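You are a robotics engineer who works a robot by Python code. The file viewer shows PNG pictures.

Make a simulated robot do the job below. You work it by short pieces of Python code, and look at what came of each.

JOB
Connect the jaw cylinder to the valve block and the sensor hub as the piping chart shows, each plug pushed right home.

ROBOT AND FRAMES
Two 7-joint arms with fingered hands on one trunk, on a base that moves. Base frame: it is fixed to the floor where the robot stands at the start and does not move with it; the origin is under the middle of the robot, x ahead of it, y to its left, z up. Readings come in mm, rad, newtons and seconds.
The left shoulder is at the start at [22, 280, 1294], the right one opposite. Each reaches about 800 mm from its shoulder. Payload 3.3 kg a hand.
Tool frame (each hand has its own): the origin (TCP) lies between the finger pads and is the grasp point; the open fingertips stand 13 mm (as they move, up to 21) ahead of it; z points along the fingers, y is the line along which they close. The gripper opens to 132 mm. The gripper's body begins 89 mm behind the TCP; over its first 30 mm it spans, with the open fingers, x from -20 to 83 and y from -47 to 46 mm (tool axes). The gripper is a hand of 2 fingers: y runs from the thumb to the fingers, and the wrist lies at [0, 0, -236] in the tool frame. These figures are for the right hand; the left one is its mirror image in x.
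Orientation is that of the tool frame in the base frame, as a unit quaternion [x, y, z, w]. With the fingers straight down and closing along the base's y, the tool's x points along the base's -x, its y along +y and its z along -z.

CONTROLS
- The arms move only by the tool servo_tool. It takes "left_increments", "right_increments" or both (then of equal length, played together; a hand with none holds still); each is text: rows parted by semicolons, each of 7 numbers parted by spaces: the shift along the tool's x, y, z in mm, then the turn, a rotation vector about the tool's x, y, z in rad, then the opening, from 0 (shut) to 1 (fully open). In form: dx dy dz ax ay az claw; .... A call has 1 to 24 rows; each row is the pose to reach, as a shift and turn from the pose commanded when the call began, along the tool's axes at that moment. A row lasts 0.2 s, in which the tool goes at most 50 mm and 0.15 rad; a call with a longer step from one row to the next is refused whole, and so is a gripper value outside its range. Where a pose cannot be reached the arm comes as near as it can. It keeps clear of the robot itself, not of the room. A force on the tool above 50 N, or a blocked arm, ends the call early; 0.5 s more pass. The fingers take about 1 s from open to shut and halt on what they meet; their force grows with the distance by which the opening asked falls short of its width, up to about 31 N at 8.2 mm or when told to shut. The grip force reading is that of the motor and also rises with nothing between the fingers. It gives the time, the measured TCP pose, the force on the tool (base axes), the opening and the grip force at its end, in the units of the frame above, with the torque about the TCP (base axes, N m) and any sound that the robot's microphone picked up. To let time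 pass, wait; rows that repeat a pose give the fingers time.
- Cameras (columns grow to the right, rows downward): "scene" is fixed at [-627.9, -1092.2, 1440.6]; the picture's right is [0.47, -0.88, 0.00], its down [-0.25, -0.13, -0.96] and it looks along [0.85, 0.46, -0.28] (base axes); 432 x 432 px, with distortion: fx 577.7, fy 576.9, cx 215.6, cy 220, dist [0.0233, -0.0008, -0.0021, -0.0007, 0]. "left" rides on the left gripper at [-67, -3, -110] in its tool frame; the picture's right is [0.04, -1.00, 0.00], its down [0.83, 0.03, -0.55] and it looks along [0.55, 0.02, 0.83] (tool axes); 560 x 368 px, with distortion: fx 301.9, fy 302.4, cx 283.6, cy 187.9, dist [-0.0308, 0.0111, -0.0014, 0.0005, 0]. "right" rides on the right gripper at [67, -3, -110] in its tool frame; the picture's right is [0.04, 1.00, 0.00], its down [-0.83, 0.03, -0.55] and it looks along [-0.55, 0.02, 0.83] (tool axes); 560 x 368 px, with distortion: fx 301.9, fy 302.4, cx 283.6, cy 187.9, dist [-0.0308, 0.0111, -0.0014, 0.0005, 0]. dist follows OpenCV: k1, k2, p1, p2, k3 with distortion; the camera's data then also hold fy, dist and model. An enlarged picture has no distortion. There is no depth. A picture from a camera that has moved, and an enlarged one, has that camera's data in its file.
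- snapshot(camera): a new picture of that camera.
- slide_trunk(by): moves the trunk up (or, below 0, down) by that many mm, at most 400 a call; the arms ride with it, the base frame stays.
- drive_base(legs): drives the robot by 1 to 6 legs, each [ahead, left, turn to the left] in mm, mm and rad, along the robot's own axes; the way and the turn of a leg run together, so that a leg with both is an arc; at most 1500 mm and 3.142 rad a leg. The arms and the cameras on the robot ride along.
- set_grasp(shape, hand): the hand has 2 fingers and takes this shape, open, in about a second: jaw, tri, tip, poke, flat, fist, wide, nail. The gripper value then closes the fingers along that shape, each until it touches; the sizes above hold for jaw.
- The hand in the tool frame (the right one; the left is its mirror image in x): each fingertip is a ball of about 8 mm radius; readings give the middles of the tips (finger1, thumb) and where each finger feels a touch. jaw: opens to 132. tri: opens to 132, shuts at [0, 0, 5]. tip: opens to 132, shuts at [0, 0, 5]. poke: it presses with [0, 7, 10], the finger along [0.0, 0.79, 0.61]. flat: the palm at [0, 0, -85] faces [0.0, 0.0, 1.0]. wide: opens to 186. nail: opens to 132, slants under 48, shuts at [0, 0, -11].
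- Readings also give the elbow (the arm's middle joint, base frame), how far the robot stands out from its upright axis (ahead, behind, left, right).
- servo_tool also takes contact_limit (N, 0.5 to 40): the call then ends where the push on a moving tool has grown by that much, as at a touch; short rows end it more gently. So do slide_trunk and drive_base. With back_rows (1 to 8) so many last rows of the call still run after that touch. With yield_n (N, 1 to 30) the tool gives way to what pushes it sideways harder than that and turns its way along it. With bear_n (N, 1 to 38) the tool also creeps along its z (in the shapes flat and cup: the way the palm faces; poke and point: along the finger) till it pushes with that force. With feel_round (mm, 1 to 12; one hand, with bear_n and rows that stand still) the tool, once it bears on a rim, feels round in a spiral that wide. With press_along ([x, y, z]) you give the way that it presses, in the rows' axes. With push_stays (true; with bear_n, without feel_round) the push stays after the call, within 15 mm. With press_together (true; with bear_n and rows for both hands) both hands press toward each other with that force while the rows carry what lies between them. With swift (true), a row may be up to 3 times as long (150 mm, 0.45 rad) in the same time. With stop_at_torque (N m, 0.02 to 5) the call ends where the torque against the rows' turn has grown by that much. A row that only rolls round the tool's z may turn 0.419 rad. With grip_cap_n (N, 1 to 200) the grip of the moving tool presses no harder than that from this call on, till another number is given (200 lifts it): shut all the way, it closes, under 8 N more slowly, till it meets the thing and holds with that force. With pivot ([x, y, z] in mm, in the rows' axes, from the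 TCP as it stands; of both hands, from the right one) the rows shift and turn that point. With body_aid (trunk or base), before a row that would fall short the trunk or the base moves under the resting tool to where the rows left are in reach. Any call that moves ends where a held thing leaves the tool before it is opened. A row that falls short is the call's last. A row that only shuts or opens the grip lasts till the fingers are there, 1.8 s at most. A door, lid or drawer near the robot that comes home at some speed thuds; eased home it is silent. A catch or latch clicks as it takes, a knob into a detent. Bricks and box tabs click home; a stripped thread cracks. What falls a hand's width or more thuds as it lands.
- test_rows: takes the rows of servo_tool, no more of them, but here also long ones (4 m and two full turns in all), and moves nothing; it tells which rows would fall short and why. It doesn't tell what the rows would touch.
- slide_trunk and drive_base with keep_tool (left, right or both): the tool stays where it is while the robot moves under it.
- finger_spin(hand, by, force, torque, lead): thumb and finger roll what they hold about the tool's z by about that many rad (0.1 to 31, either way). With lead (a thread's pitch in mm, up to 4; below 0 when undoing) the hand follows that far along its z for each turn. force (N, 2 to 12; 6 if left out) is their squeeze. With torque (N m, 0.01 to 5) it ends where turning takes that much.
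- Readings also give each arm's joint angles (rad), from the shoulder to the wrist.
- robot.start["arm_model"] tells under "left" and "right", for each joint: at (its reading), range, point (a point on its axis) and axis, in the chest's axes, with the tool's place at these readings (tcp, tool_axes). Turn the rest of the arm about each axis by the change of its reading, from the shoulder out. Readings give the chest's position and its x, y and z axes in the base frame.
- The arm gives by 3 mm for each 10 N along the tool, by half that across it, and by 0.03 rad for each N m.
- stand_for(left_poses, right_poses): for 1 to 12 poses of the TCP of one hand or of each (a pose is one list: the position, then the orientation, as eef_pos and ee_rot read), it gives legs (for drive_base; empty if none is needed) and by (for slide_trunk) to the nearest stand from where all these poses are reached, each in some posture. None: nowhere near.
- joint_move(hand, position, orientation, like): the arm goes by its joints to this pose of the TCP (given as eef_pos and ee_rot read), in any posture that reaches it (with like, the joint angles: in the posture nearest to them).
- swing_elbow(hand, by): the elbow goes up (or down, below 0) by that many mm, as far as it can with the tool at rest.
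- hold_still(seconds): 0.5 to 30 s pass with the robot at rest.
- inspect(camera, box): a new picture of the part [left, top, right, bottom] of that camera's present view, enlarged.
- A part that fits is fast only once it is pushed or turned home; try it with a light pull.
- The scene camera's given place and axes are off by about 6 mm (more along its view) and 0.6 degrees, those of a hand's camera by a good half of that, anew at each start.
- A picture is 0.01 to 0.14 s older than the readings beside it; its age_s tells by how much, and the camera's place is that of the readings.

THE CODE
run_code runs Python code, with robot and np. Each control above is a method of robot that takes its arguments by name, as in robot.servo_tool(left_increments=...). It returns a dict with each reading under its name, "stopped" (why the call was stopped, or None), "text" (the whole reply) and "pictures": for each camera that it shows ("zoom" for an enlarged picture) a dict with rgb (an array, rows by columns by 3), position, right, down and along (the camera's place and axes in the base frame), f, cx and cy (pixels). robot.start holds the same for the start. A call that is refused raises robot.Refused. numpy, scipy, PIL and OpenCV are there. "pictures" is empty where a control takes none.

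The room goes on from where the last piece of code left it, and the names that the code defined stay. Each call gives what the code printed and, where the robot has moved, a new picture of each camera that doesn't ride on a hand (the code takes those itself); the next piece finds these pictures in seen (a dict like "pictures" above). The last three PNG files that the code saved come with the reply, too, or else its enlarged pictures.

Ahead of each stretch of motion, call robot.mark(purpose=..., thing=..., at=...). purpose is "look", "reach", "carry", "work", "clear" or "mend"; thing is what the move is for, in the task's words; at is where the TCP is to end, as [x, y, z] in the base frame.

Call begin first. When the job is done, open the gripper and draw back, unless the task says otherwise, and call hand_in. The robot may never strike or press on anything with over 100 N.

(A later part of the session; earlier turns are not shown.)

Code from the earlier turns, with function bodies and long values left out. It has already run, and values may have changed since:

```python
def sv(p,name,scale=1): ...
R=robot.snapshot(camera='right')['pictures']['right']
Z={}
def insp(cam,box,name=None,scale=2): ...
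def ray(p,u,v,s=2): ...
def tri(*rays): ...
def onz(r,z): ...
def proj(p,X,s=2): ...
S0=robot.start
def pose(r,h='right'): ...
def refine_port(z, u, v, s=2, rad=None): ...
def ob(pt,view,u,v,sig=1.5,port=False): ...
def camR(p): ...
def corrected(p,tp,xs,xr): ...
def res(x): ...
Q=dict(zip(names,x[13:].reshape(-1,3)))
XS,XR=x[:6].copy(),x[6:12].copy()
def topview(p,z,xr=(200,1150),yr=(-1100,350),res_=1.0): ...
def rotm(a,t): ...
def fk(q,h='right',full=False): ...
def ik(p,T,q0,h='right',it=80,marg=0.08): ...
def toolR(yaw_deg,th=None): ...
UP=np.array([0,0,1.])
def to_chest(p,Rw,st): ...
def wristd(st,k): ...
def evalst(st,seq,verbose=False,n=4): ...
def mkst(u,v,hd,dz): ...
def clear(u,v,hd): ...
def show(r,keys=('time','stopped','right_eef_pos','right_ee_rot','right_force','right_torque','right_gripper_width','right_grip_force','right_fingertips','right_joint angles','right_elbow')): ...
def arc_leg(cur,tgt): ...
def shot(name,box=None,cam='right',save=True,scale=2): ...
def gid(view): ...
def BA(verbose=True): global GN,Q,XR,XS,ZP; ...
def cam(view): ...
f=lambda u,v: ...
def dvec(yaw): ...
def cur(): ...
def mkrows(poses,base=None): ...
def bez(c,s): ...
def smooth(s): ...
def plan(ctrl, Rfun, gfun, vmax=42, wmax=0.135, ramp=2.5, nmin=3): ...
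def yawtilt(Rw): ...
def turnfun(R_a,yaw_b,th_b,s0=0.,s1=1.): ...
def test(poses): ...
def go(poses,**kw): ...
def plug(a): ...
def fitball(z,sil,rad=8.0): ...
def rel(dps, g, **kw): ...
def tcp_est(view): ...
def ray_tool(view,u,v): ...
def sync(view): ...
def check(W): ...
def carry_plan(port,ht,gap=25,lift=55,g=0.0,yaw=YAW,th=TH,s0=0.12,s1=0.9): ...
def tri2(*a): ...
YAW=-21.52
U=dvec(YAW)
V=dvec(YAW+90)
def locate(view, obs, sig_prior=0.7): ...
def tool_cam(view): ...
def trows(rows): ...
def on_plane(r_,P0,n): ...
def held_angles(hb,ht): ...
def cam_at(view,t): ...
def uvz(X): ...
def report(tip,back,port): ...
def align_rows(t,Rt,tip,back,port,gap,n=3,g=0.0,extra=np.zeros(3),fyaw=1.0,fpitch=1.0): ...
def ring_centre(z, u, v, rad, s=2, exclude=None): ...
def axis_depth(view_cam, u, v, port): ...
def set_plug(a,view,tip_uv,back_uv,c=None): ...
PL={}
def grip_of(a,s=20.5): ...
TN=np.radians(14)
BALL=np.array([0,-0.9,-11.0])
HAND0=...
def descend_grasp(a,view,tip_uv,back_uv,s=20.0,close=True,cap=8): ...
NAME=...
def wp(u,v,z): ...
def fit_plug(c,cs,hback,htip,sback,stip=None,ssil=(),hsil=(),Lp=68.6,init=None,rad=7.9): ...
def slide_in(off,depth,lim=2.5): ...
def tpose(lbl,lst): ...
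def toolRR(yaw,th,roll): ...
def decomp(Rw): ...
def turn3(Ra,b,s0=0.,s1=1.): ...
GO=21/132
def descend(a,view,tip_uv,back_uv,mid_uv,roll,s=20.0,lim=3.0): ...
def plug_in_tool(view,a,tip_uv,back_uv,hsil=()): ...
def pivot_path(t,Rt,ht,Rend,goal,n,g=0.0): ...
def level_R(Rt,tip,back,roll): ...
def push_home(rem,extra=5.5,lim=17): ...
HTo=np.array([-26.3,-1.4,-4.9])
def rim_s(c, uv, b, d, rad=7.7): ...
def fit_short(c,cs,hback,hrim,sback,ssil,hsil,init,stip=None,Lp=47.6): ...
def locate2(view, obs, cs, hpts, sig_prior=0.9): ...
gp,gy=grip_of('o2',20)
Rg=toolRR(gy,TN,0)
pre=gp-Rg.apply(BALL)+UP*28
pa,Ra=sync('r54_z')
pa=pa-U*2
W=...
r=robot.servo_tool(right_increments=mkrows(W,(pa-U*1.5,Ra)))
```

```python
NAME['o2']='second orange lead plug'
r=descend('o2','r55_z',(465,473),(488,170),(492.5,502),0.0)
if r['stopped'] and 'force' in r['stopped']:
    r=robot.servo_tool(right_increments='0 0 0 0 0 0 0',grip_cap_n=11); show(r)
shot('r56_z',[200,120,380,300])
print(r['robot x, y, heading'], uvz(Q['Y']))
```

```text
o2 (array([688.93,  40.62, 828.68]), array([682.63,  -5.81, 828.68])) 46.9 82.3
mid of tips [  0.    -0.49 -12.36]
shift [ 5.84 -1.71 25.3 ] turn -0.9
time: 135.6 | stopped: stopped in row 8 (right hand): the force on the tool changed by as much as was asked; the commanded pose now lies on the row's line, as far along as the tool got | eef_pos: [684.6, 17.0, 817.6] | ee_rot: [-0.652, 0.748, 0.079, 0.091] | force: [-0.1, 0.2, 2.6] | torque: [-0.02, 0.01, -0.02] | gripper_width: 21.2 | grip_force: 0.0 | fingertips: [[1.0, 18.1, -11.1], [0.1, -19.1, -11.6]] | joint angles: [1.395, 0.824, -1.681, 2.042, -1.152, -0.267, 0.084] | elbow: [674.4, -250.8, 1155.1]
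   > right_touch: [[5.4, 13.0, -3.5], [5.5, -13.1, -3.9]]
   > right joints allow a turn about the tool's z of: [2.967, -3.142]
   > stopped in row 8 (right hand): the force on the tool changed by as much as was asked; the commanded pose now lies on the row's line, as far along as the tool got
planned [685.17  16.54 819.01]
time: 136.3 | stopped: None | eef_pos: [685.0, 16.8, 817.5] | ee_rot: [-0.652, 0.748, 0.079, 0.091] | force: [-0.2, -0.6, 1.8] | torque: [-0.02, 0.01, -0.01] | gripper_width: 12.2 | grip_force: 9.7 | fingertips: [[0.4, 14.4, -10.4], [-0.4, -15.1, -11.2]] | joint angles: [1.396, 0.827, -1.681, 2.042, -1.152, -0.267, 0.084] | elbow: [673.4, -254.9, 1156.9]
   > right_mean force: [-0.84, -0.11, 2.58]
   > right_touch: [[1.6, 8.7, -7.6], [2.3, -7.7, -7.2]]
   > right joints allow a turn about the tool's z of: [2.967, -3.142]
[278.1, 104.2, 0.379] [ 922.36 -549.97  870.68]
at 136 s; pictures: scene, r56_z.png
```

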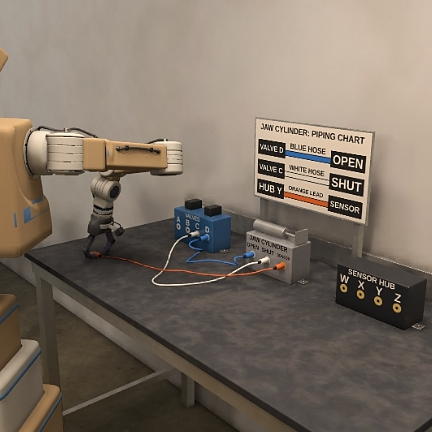

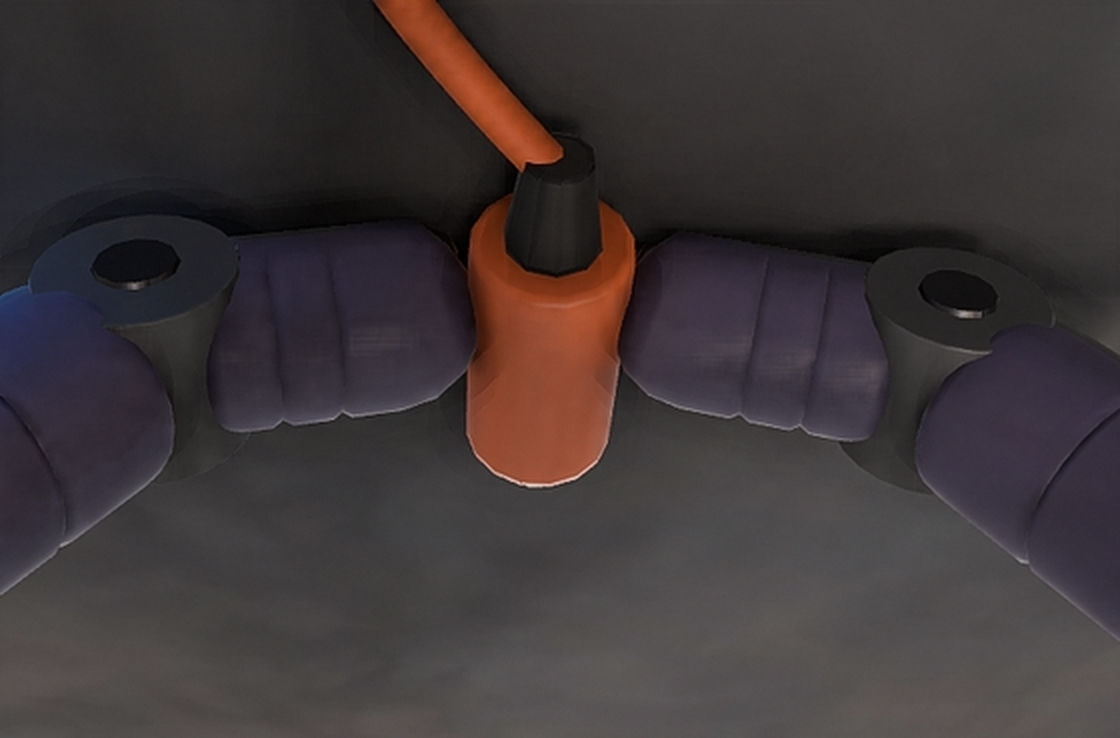

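```python
Cr=corrected(R,pose(S0),XS,XR)
for uv in [(76,3),(92,8)]:
    o,d=ray(Cr,*uv); print([uvz(o+d*(u-o@U)/(d@U)).round() for u in (500,540)])
pa,Ra=cur(); mid=wp(725,165,905)
W=plan([pa,pa+UP*55+U*8-V*14,mid-U*30+V*35-UP*5,mid],turn3(Ra,(35,np.radians(14),0),0.1,1),lambda s:0,vmax=30)
HANDPTS=np.r_[HAND0,[HTo]]; check(W); t=test(W)
for p,Rw,g in W: print(round(p@U),round(p@V),round(p[2]),round(yawtilt(Rw)[0]),end=' | ')
b0=np.array(r['robot x, y, heading']); tgtb=np.r_[b0[:2]-V[:2]*370+U[:2]*5,b0[2]]; leg=arc_leg(b0,tgtb); print(leg)
```

```text
[array([ 500., -475.,  737.]), array([ 540., -556.,  607.])]
[array([ 500., -466.,  732.]), array([ 540., -545.,  601.])]
nearest to the faces 142.2 camera over table 70.8
9 rows: every row is in reach
right fingertips at the last pose, as now bent (base frame): [[725.0, -103.0, 914.0], [741.0, -127.0, 915.0]]
633 265 825 82 | 638 258 841 79 | 649 245 860 72 | 664 230 875 64 | 680 213 887 56 | 697 195 896 49 | 714 178 902 41 | 722 168 905 37 | 725 165 905 35 | [-249.80487041856318, -272.9881439095201, 0.0]
at 136 s; pictures: scene
```

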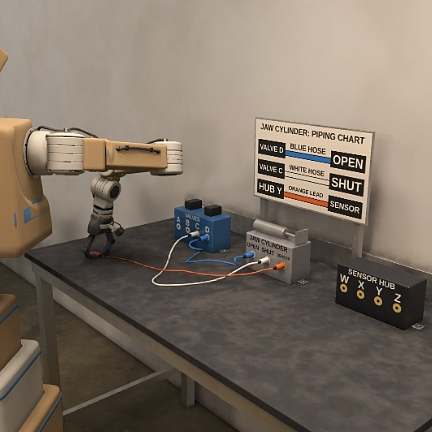

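```python
Re=toolRR(YAW,np.radians(14),0); HTo2=np.array([-27.2,-1.0,-3.5]); end=Q['Y']-U*20-Re.apply(HTo2)
robot.mark(purpose='carry',thing='orange lead plug to hub port Y',at=list(end.round()))
r=go(W)
if r['stopped'] is None and r['right_gripper_width']>8:
    r=robot.drive_base(legs=[leg]); show(r); print(r['robot x, y, heading'])
    pa,Ra=cur(); print(uvz(pa))
    W=plan([pa,pa-V*150+U*20,end-U*90+UP*25,end],turn3(Ra,(YAW,np.radians(14),0),0,0.8),lambda s:0,vmax=38)
    check(W); t=test(W)
    for p,Rw,g in W: print(round(p@U),round(p@V),round(p[2]),round(yawtilt(Rw)[0]),end=' | ')
shot('r57_z',[200,120,380,300])
```

```text
time: 138.6 | stopped: None | eef_pos: [734.9, -114.7, 904.9] | ee_rot: [-0.299, 0.946, 0.04, 0.116] | force: [-0.3, 0.0, 0.5] | torque: [0.01, 0.02, 0.0] | gripper_width: 10.4 | grip_force: 5.5 | fingertips: [[0.1, 12.1, -10.9], [-0.5, -14.6, -12.4]] | joint angles: [1.737, 1.22, -1.733, 2.224, -1.335, -0.147, 0.756] | elbow: [617.8, -348.4, 1215.3]
   > right_touch: [[-0.6, 6.5, -9.8], [0.5, -8.7, -10.9]]
   > right joints allow a turn about the tool's z of: [2.269, -3.665]
time: 141.2 | stopped: None | eef_pos: [609.8, -459.1, 903.5] | ee_rot: [-0.302, 0.946, 0.039, 0.114] | force: [0.1, -0.3, -0.3] | torque: [-0.02, 0.01, 0.0] | gripper_width: 10.4 | grip_force: 4.9 | fingertips: [[0.1, 12.1, -10.9], [-0.5, -14.6, -12.4]] | joint angles: [1.737, 1.215, -1.733, 2.22, -1.335, -0.147, 0.754] | elbow: [493.1, -696.6, 1214.2]
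   > right_touch: [[-0.3, 7.1, -10.4], [-0.5, -7.5, -10.4]]
[147.7, -250.3, 0.382]
[ 735.7  -203.41  903.5 ]
nearest to the faces 21.1 camera over table 106.0
13 rows: every row is in reach
right fingertips at the last pose, as now bent (base frame): [[615.0, -820.0, 870.0], [604.0, -845.0, 871.0]]
737 -214 903 34 | 741 -239 903 30 | 746 -276 902 24 | 752 -313 901 19 | 759 -349 899 13 | 767 -386 896 8 | 777 -422 893 2 | 788 -457 889 -5 | 803 -490 883 -12 | 823 -520 877 -19 | 849 -542 869 -22 | 870 -549 863 -22 | 877 -549 861 -22 |
at 141 s; pictures: scene, r57_z.png
```

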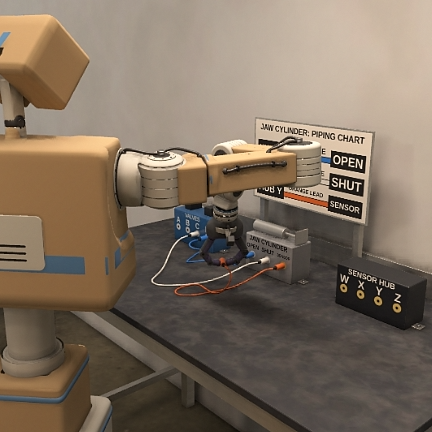

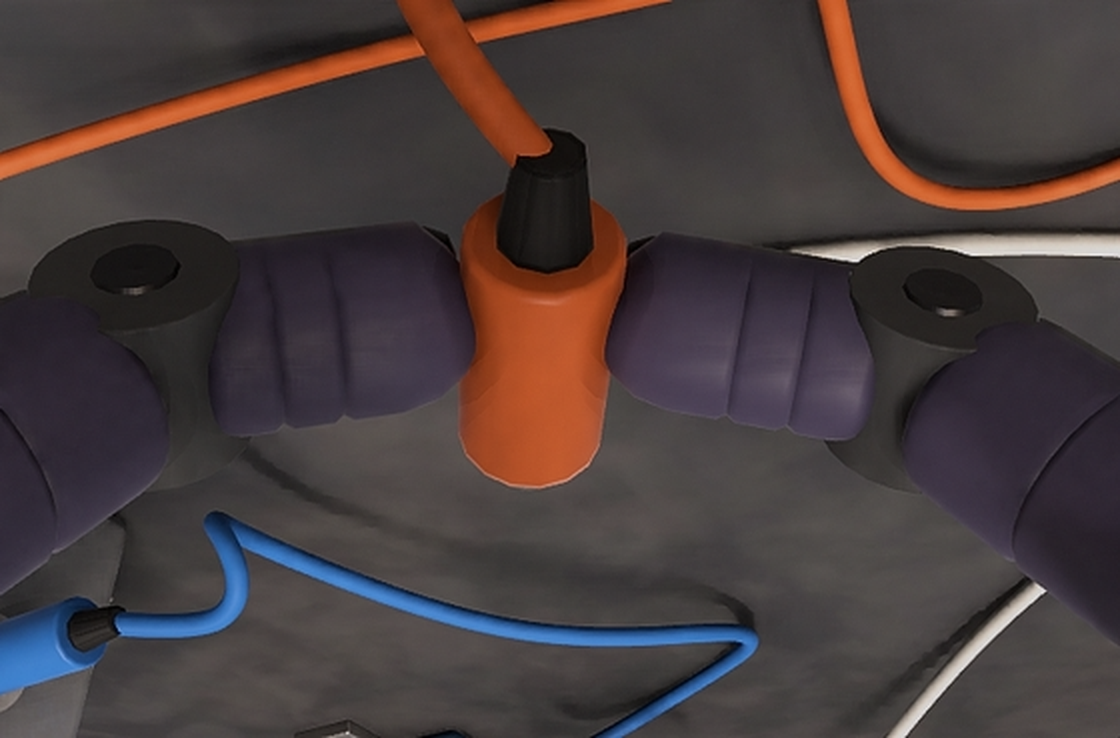

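```python
r=go(W); print(end)
shot('r58_z',[200,120,380,300]); shot('s_58',[335,272,407,344],'scene'); shot('r58')
```

```text
time: 144.7 | stopped: None | eef_pos: [613.2, -834.3, 858.8] | ee_rot: [0.184, 0.975, -0.023, 0.12] | force: [0.4, 0.2, 0.0] | torque: [-0.03, 0.03, 0.01] | gripper_width: 9.3 | grip_force: 5.0 | fingertips: [[0.1, 12.1, -10.9], [0.6, -14.6, -10.8]] | joint angles: [1.346, 1.801, -1.593, 1.449, -1.087, -0.012, 0.421] | elbow: [347.3, -783.0, 1205.8]
   > right_touch: [[0.5, 5.9, -10.0], [0.1, -7.9, -10.2]]
   > right joints allow a turn about the tool's z of: [2.618, -3.491]
[ 614.31 -832.34  860.7 ]
at 145 s; pictures: scene, r58_z.png, s_58.png, r58.png
```

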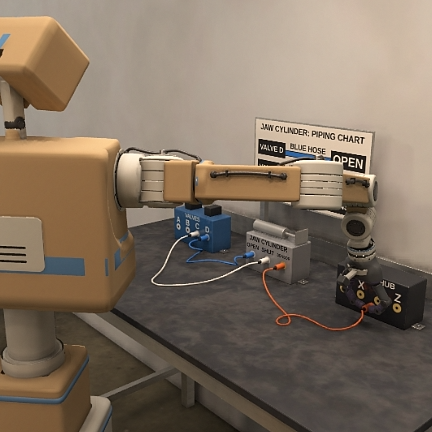

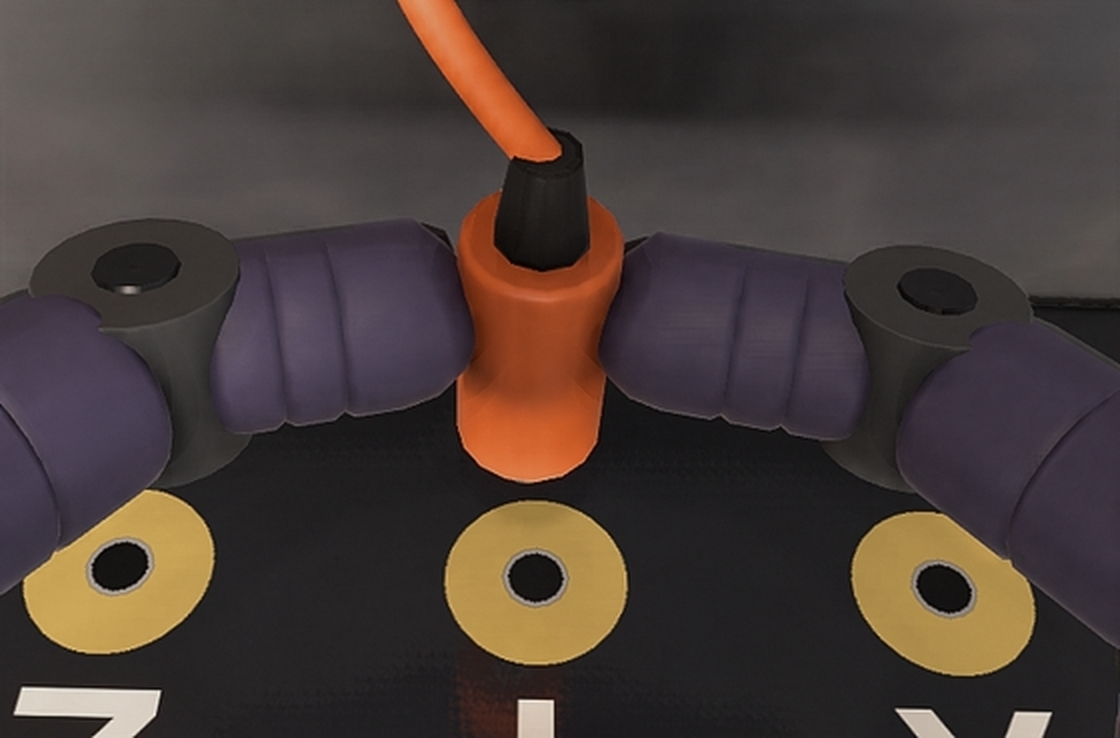

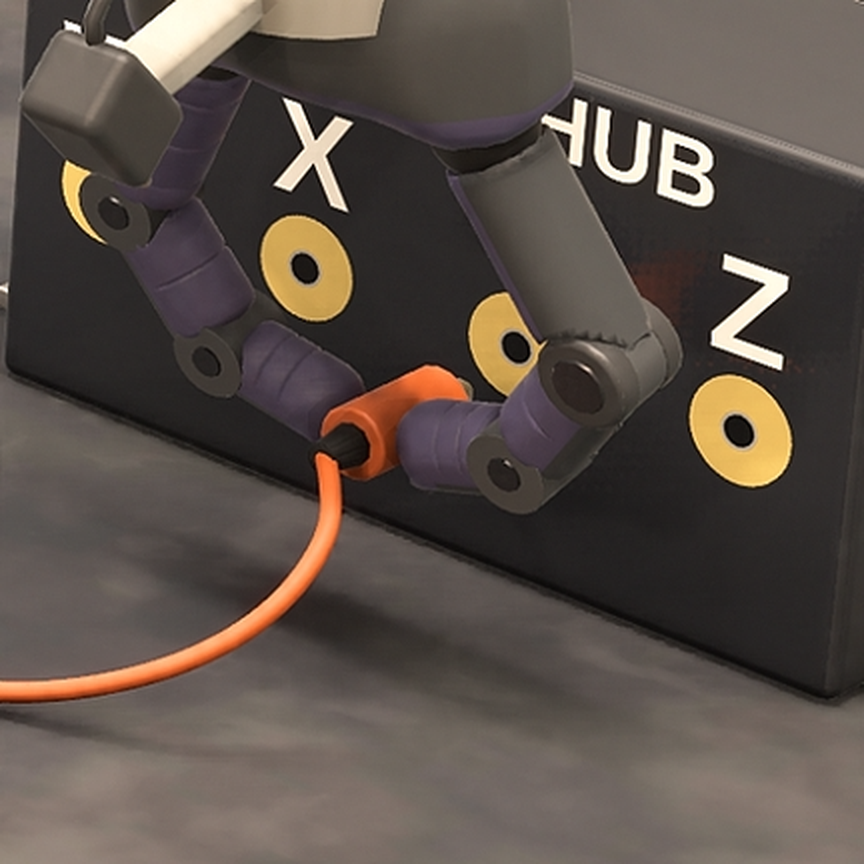

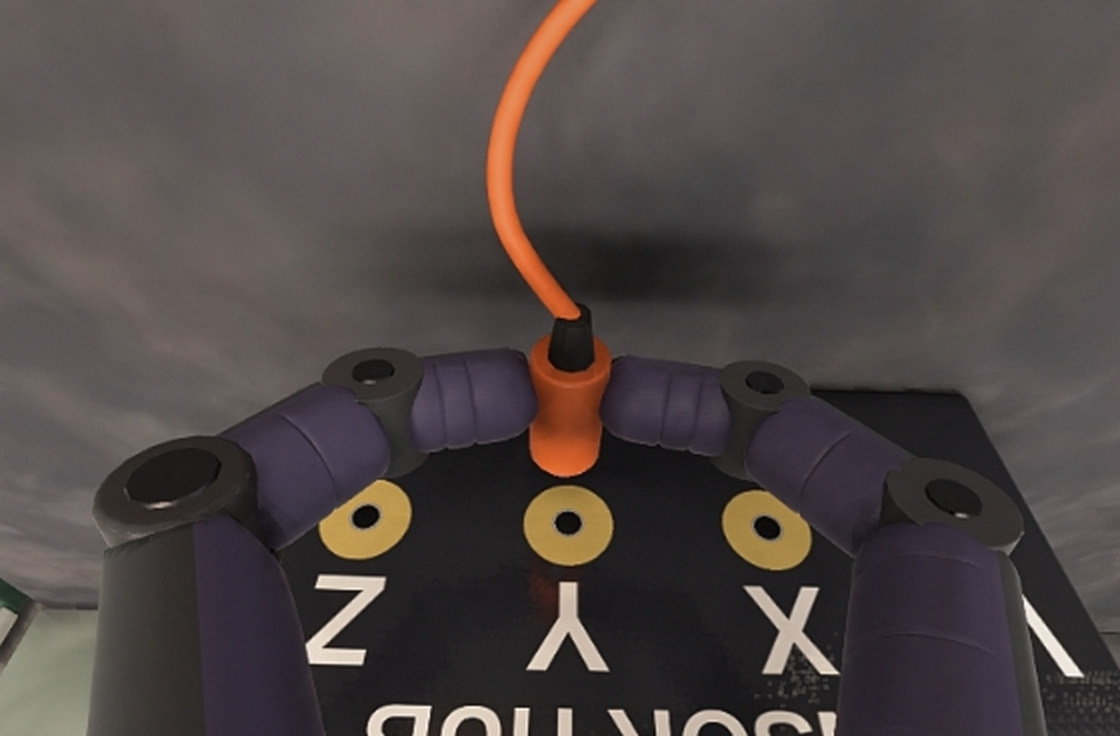

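```python
z=Z['r58_z']; obsY=[(Q[k],*refine_port(z,u,v,rad=25),1) for k,u,v in [('Zp',119,566),('Y',536,577),('X',944,588)]]
t58,R58,e=locate('r58_z',obsY,sig_prior=1.2); print(t58,e,tcp_est('r58_z')[0])
c=cam_at('r58_z',t58); cs=cam('s_58'); print(proj(cs,Q['X']),refine_port(Z['s_58'],304,267),proj(cs,Q['Zp']),refine_port(Z['s_58'],739,430))
tip,back=fit_short(c,cs,(546,152),(528,483),(327,456),[(340,405),(412,369),(385,473)],[(458,245),(625,250),(457,425),(600,430)],t58-U*22+UP*10)
report(tip,back,'Y'); hb,ht=R58.inv().apply(back-t58),R58.inv().apply(tip-t58); print(hb,ht,held_angles(hb,ht),proj(cs,tip))
```

```text
[ 614.77 -833.82  858.6 ] [ 0.99 -0.28 -0.9   0.13 -0.43  0.19 -0.04 -0.32  0.48] [ 613.96 -832.67  860.55]
[304.37 267.79] (np.float64(304.483896307934), np.float64(268.0966221523959)) [738.46 430.34] (np.float64(738.4645783543872), np.float64(430.6190679412769))
fit residuals [ 0.2  1.1 -0.6 -2.3  1.2 -0.6  0.7 -0.3 -0.7  0.2  0.8  0.4]
tip-port [-18.36  -1.98  -2.63] len 47.6 yaw 0.1 pitch 0.4
[ 18.54  -1.81 -14.07] [-27.71  -1.84  -2.8 ] (np.float64(13.688205732715907), np.float64(-0.0380441775364165)) [468.41 388.08]
at 145 s; pictures: none, as the robot has not moved
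```

```python
Re=level_R(R58,tip,back,0.0); print(decomp(Re))
W=pivot_path(t58,R58,ht,Re,Q['Y']-U*5,3)
robot.mark(purpose='work',thing='orange lead plug into hub port Y',at=list((W[-1][0]+U*15).round()))
r=robot.servo_tool(right_increments=mkrows(W,(t58,R58))); show(r)
shot('r59_z',[200,120,380,300]); shot('s_59',[335,272,407,344],'scene')
```

```text
[-21.48   0.24   0.  ]
time: 145.7 | stopped: None | eef_pos: [626.6, -834.8, 861.3] | ee_rot: [0.185, 0.976, -0.02, 0.117] | force: [-1.5, 0.6, -0.3] | torque: [0.02, 0.01, 0.0] | gripper_width: 9.3 | grip_force: 5.0 | fingertips: [[0.1, 12.1, -10.9], [0.6, -14.6, -10.8]] | joint angles: [1.342, 1.749, -1.559, 1.358, -1.126, 0.01, 0.387] | elbow: [365.6, -777.1, 1204.0]
   > right_touch: [[0.1, 6.1, -10.2], [-0.2, -8.3, -10.2]]
   > right joints allow a turn about the tool's z of: [2.618, -3.491]
at 146 s; pictures: scene, r59_z.png, s_59.png
```

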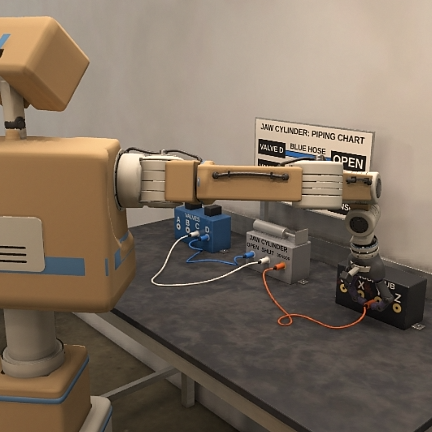

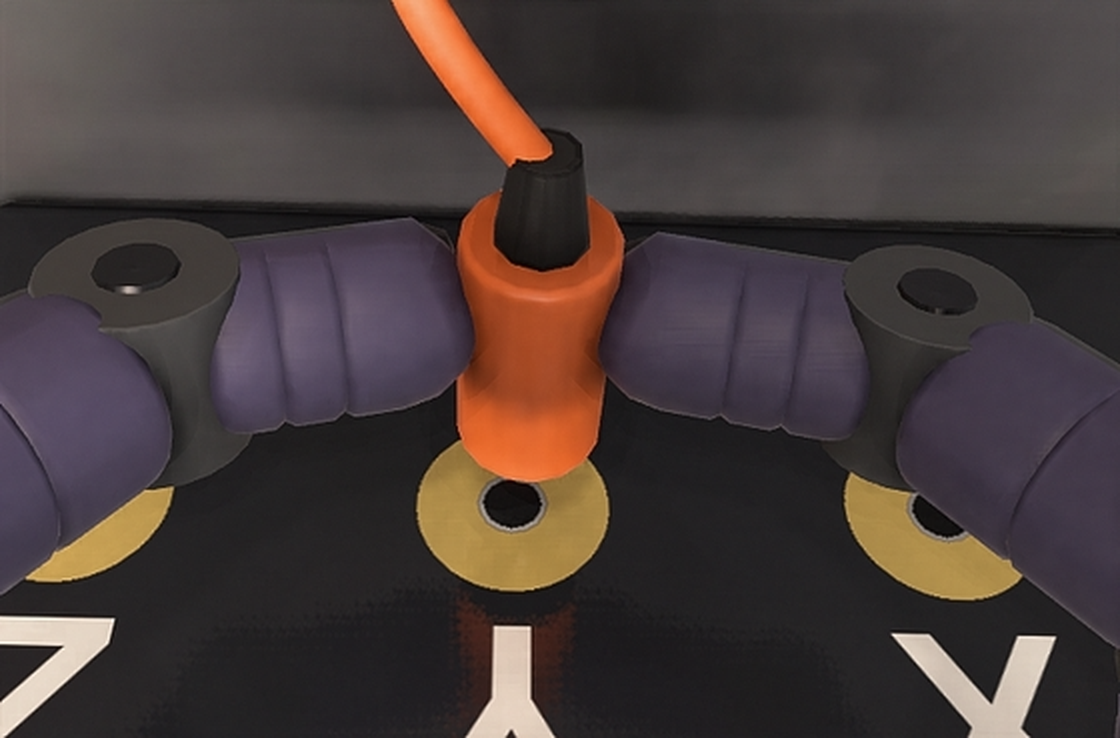

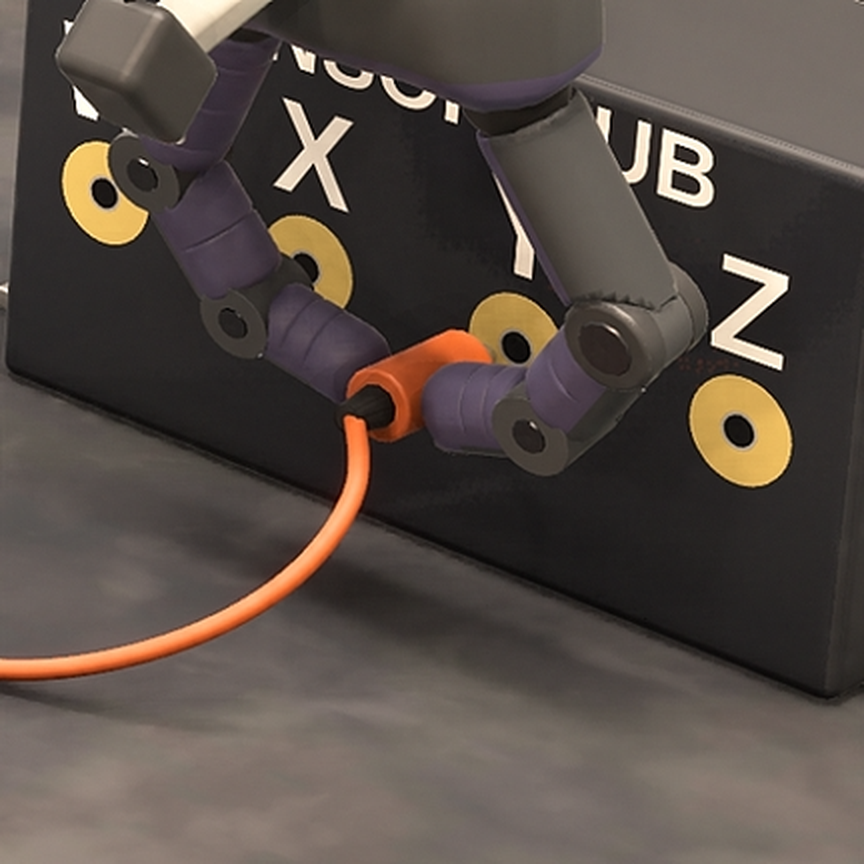

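```python
cs=cam('s_59')
t59,R59,e=locate2('r59_z',[(Q['Y'],513,505,1.5)],cs,[(hb,351,419,3.5)]); print(t59,e,tcp_est('r59_z')[0])
report(t59+R59.apply(ht),t59+R59.apply(hb),'Y')
c=cam_at('r59_z',t59)
tip,back=fit_short(c,cs,(546,152),(528,483),(351,419),[(364,368),(436,333),(409,436)],[(458,245),(625,250),(457,425),(600,430)],t59-U*22+UP*10)
report(tip,back,'Y')
off=(uvz(tip-Q['Y'])+uvz(t59+R59.apply(ht)-Q['Y']))/2; print(off)
if np.hypot(off[1],off[2])<2:
    r=slide_in(off,3.0,lim=1.8)
    shot('r60_z',[200,120,380,300]); shot('s_60',[335,272,407,344],'scene')
```

```text
[ 627.7  -835.43  861.35] [-0.04 -0.26 -0.27  0.04 -0.18 -0.54  0.41] [ 628.88 -835.59  861.9 ]
tip-port [-5.68  1.2  -0.08] len 47.6 yaw 0.0 pitch -0.1
fit residuals [ 0.3  0.5 -0.7 -2.   0.7 -0.3  1.1 -0.2 -0.9 -0.1  0.6  0.1]
tip-port [-6.31  1.19  0.12] len 47.6 yaw -0.0 pitch -0.0
[-5.99  1.19  0.02]
time: 146.7 | stopped: None | eef_pos: [632.3, -839.5, 862.4] | ee_rot: [0.185, 0.976, -0.02, 0.117] | force: [-1.2, 0.3, -1.2] | torque: [-0.02, -0.04, -0.03] | gripper_width: 9.3 | grip_force: 4.4 | fingertips: [[0.1, 12.1, -10.9], [0.6, -14.6, -10.8]] | joint angles: [1.337, 1.719, -1.546, 1.297, -1.133, 0.023, 0.36] | elbow: [367.4, -774.8, 1202.4]
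   > right_touch: [[0.1, 6.3, -9.9], [0.4, -8.3, -9.9]]
   > right joints allow a turn about the tool's z of: [2.618, -3.316]
at 147 s; pictures: scene, r60_z.png, s_60.png
```

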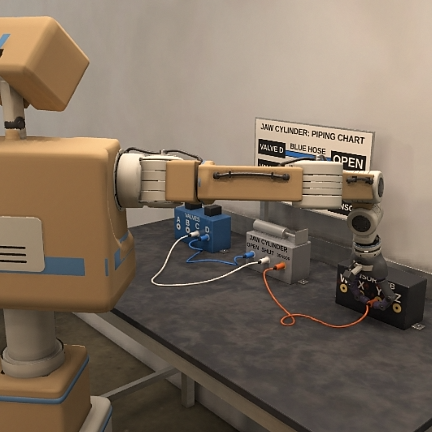

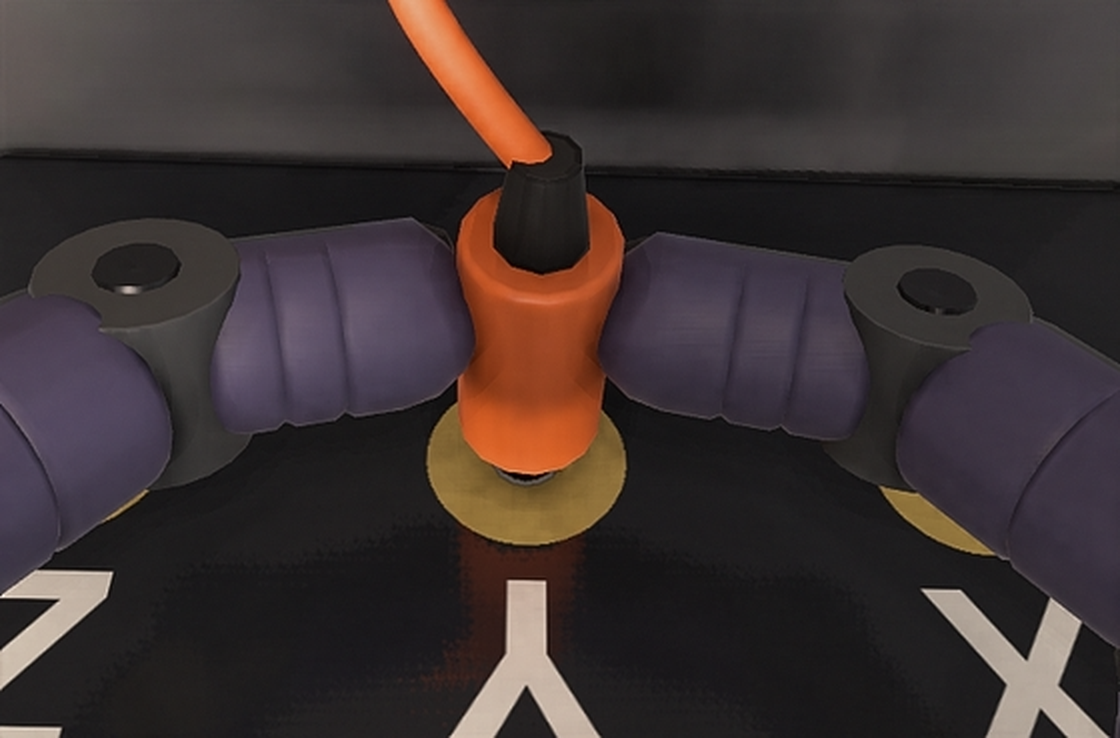

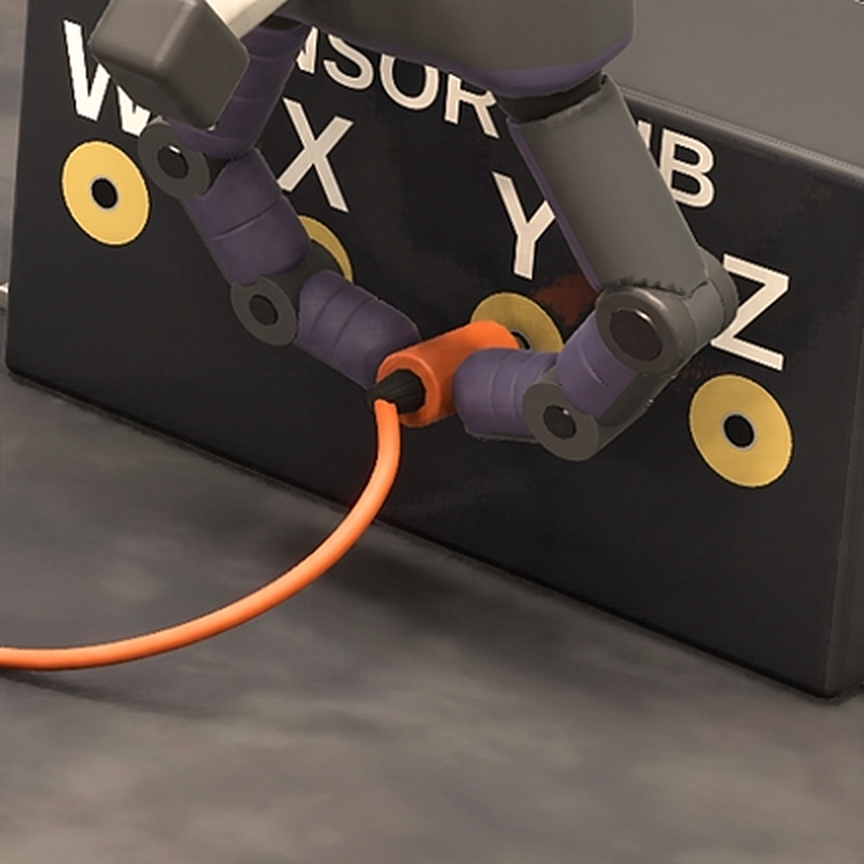

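```python
cs=cam('s_60')
t60,R60,e=locate2('r60_z',[(Q['Y'],526.5,456,3)],cs,[(hb,381,401,3.5)]); print(t60,e,tcp_est('r60_z')[0])
c=cam_at('r60_z',t60)
tip,back=fit_short(c,cs,(546,156),(529,473),(381,401),[(394,351),(470,323),(438,420)],[(458,245),(625,250),(458,420),(600,425)],t60-U*22+UP*10)
report(tip,back,'Y'); print(uvz(back-Q['Y']),'balls',uvz(t60+R60.apply([0,-1.2,-11])-Q['Y']))
```

```text
[ 634.27 -839.27  863.04] [ 0.31 -0.36  0.26  0.15 -0.32 -0.82  0.73] [ 635.68 -838.39  863.2 ]
fit residuals [ 0.2  0.8 -0.3 -1.9  0.1  0.2 -0.3 -0.7 -0.7 -0.1  1.   0.9]
tip-port [ 1.33 -0.   -0.35] len 47.6 yaw 0.1 pitch -3.2
[-46.19  -0.06   2.31] balls [-27.03   0.63   3.05]
at 147 s; pictures: none, as the robot has not moved
```

```python
r=rel([U*0.6-UP*0.8,U*1.2-UP*1.5],0.0)
r=robot.servo_tool(right_increments='0 0 0 0 0 0 0',grip_cap_n=200); show(r)
shot('r61_z',[200,120,380,300]); shot('s_61',[335,272,407,344],'scene')
```

```text
time: 147.6 | stopped: None | eef_pos: [635.7, -838.9, 861.2] | ee_rot: [0.185, 0.976, -0.02, 0.117] | force: [-2.6, 0.4, 0.9] | torque: [0.0, -0.02, 0.02] | gripper_width: 9.4 | grip_force: 10.5 | fingertips: [[0.1, 12.1, -10.9], [0.0, -13.5, -10.8]] | joint angles: [1.333, 1.712, -1.552, 1.288, -1.124, 0.024, 0.358] | elbow: [370.9, -776.0, 1202.7]
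   > right_touch: [[0.4, 6.0, -10.6], [-0.3, -8.3, -9.3]]
   > right joints allow a turn about the tool's z of: [2.618, -3.316]
time: 148.2 | stopped: None | eef_pos: [635.9, -839.2, 860.9] | ee_rot: [0.185, 0.976, -0.02, 0.117] | force: [-2.6, 0.6, -0.6] | torque: [0.0, -0.04, -0.04] | gripper_width: 8.1 | grip_force: 31.0 | fingertips: [[-0.4, 12.1, -12.3], [0.1, -13.5, -12.5]] | joint angles: [1.333, 1.712, -1.552, 1.288, -1.124, 0.024, 0.358] | elbow: [370.9, -776.0, 1202.7]
   > right_mean force: [-3.21, 1.03, -0.47]
   > right_touch: [[-0.9, 7.3, -8.6], [-0.7, -7.4, -10.2]]
   > right joints allow a turn about the tool's z of: [2.618, -3.316]
at 148 s; pictures: scene, r61_z.png, s_61.png
```

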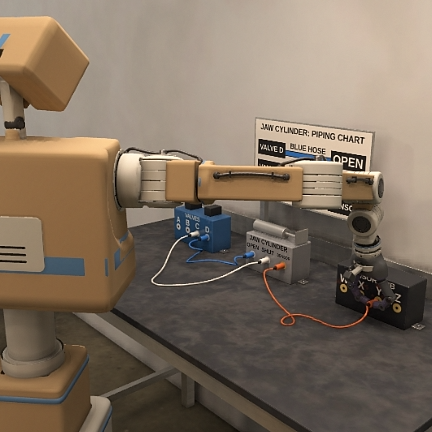

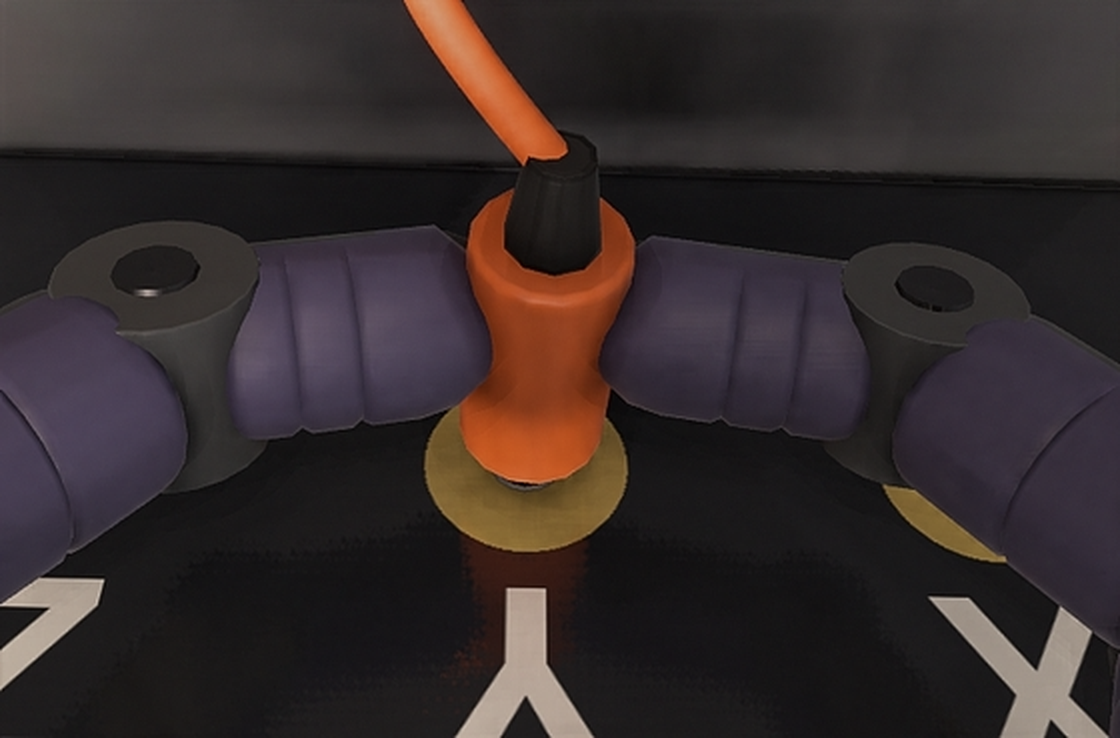

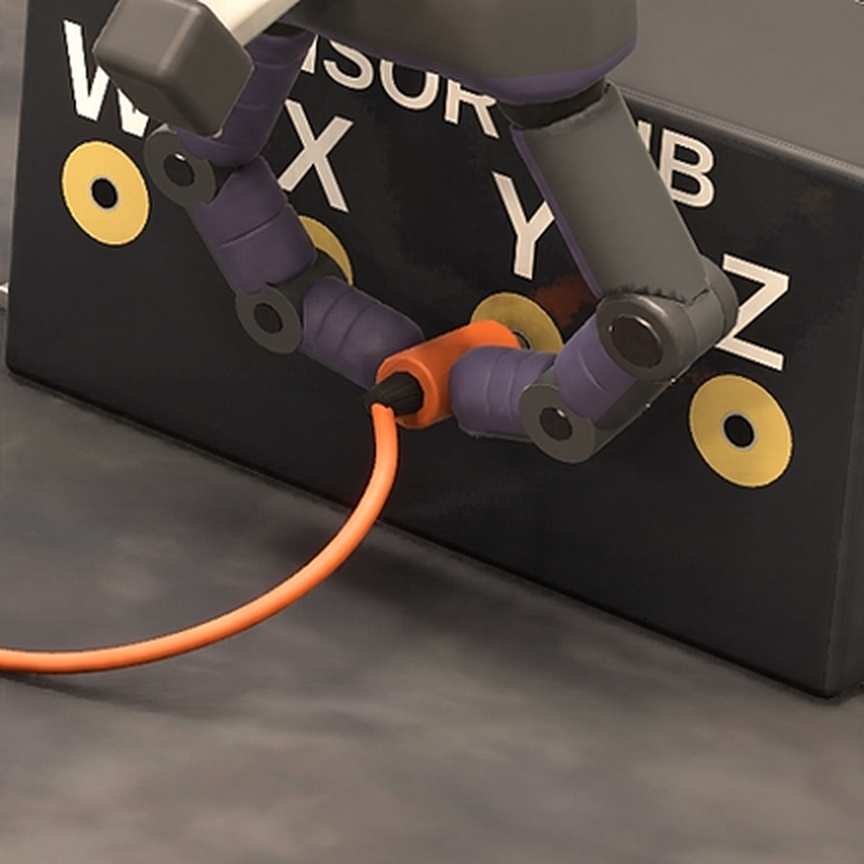

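```python
r=rel([U*s-V*0.9 for s in (2.5,5.5,8.5,11,13)],0.0,contact_limit=14); f=-np.array(r['right_force'])@U; print('push',f)
if 'snap' in r['text']:
    b=min(9.5,f/2.0+2.3); r=rel([-U*s for s in (b*0.4,b*0.8,b)],0.0); print('pull',(np.array(r['right_force'])@U).round(1))
shot('r62_z',[200,120,380,300]); shot('s_62',[335,272,407,344],'scene')
```

```text
time: 149.7 | stopped: None | eef_pos: [642.0, -842.8, 861.1] | ee_rot: [0.185, 0.976, -0.02, 0.114] | force: [-11.6, 6.0, -2.0] | torque: [-0.06, -0.09, 0.04] | gripper_width: 7.9 | grip_force: 30.8 | fingertips: [[0.0, 12.3, -11.7], [-0.1, -12.0, -12.0]] | joint angles: [1.326, 1.669, -1.539, 1.203, -1.134, 0.044, 0.318] | elbow: [385.2, -771.7, 1200.6]
   > right_touch: [[-1.1, 6.8, -9.3], [-0.5, -6.8, -10.3]]
   > right joints allow a turn about the tool's z of: [2.618, -3.316]
   > heard: snap
push 12.992314995892974
time: 150.6 | stopped: None | eef_pos: [641.0, -842.2, 861.0] | ee_rot: [0.186, 0.975, -0.019, 0.119] | force: [5.6, -3.8, -1.6] | torque: [0.03, 0.07, 0.02] | gripper_width: 7.6 | grip_force: 31.0 | fingertips: [[0.0, 12.3, -11.7], [-0.1, -12.0, -12.0]] | joint angles: [1.325, 1.698, -1.539, 1.257, -1.122, 0.031, 0.344] | elbow: [376.5, -774.0, 1203.5]
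   > right_touch: [[-1.2, 7.0, -8.3], [-0.3, -7.2, -9.9]]
   > right joints allow a turn about the tool's z of: [2.618, -3.316]
pull 6.6
at 151 s; pictures: scene, r62_z.png, s_62.png
```

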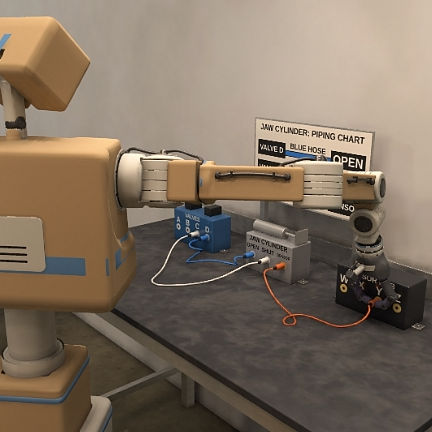

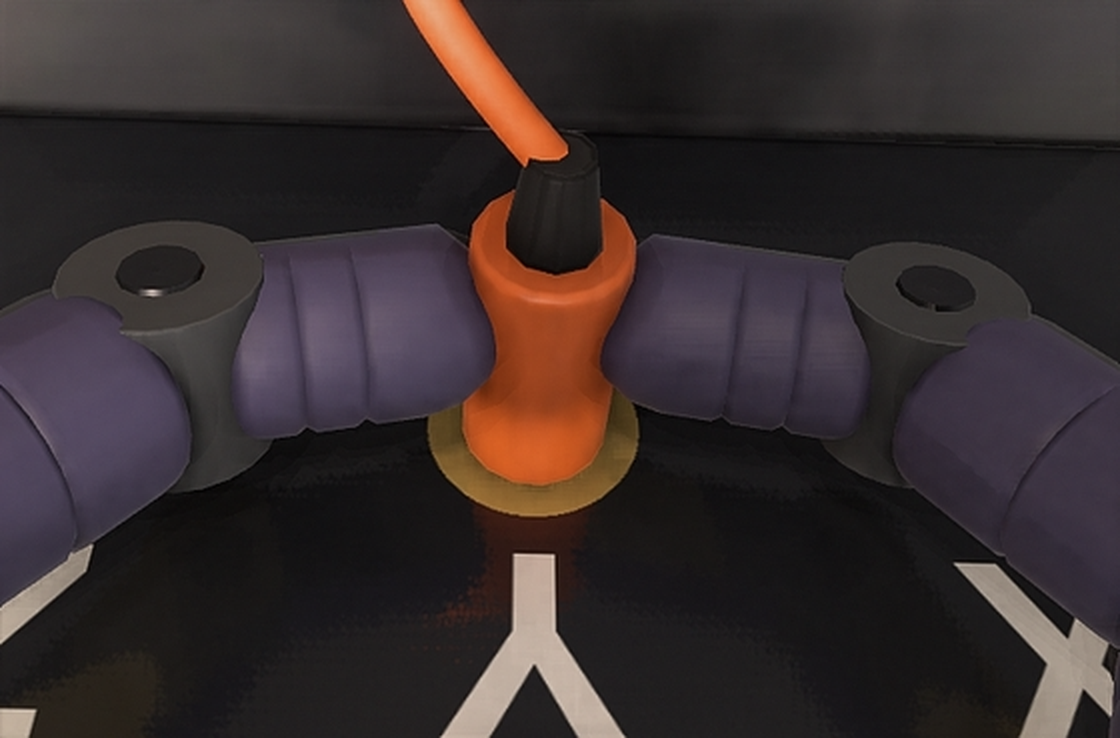

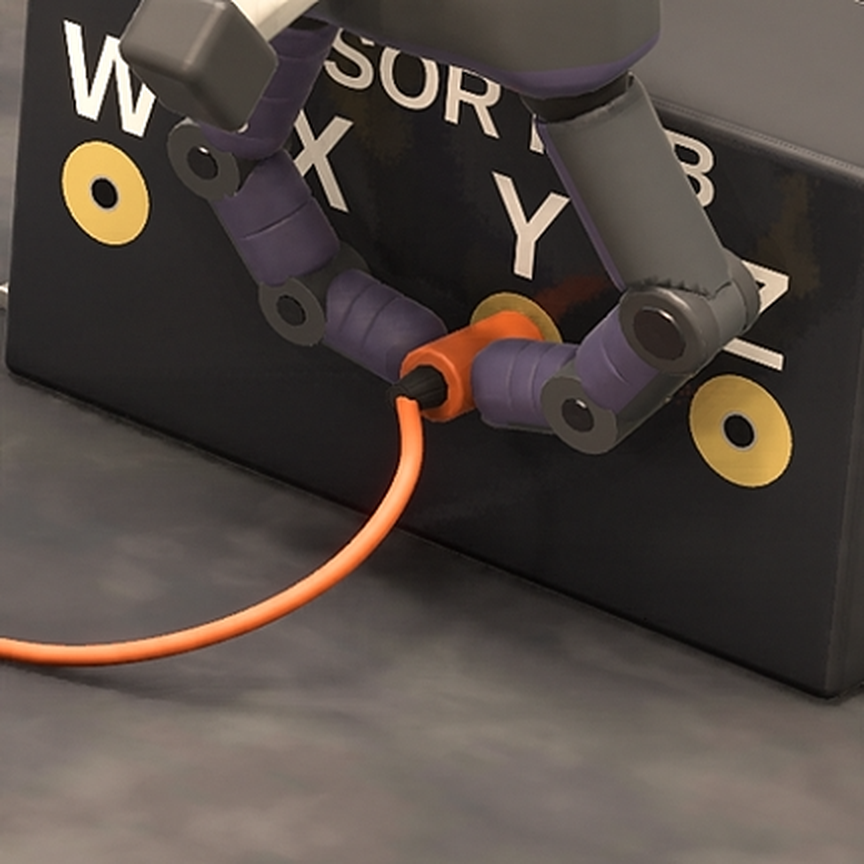

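```python
pa,Ra=sync('r62_z'); pa=pa-U*3; endp=pa-U*140+UP*150
W=plan([pa,pa+UP*70-U*10,endp],lambda s:Ra,lambda s:GO+(1-GO)*smooth((s-0.25)/0.6),vmax=36); HANDPTS=HAND0; check(W[1:]); t=test(W)
if 'every row' in t['text']:
    robot.mark(purpose='clear',thing='orange lead plug in hub port Y',at=list(endp.round()))
    r=robot.servo_tool(right_increments=trows([[0,0,0,0,0,0,GO]])); show(r)
    r=robot.servo_tool(right_increments=mkrows(W,(pa,Ra))); show(r)
shot('f_hub',[335,272,407,344],'scene'); shot('f_cyl',[236,232,308,304],'scene'); shot('f_val',[165,208,222,265],'scene')
```

```text
nearest to the faces 22.0 camera over table 134.9
9 rows: every row is in reach
right fingertips at the last pose, as now bent (base frame): [[508.0, -777.0, 1022.0], [499.0, -800.0, 1023.0]]
time: 152.4 | stopped: None | eef_pos: [641.1, -842.4, 861.1] | ee_rot: [0.186, 0.975, -0.019, 0.118] | force: [0.1, -1.3, -0.4] | torque: [0.0, 0.02, -0.02] | gripper_width: 20.4 | grip_force: 0.1 | fingertips: [[0.1, 19.2, -10.8], [0.4, -19.5, -11.4]] | joint angles: [1.323, 1.689, -1.539, 1.241, -1.124, 0.037, 0.337] | elbow: [377.7, -770.7, 1199.7]
   > right_mean force: [0.27, 0.01, 0.24]
   > right joints allow a turn about the tool's z of: [2.618, -3.316]
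time: 154.7 | stopped: None | eef_pos: [508.7, -791.0, 1011.1] | ee_rot: [0.186, 0.975, -0.02, 0.119] | force: [0.3, -0.5, 0.9] | torque: [0.02, -0.01, 0.0] | gripper_width: 131.6 | grip_force: 0.1 | fingertips: [[0.4, 73.8, 5.2], [0.7, -75.4, 5.5]] | joint angles: [0.967, 2.32, -0.998, 2.039, -1.243, 0.26, 0.689] | elbow: [234.7, -761.3, 1317.9]
   > right joints allow a turn about the tool's z of: [2.269, -3.84]
at 155 s; pictures: scene, f_hub.png, f_cyl.png, f_val.png
```

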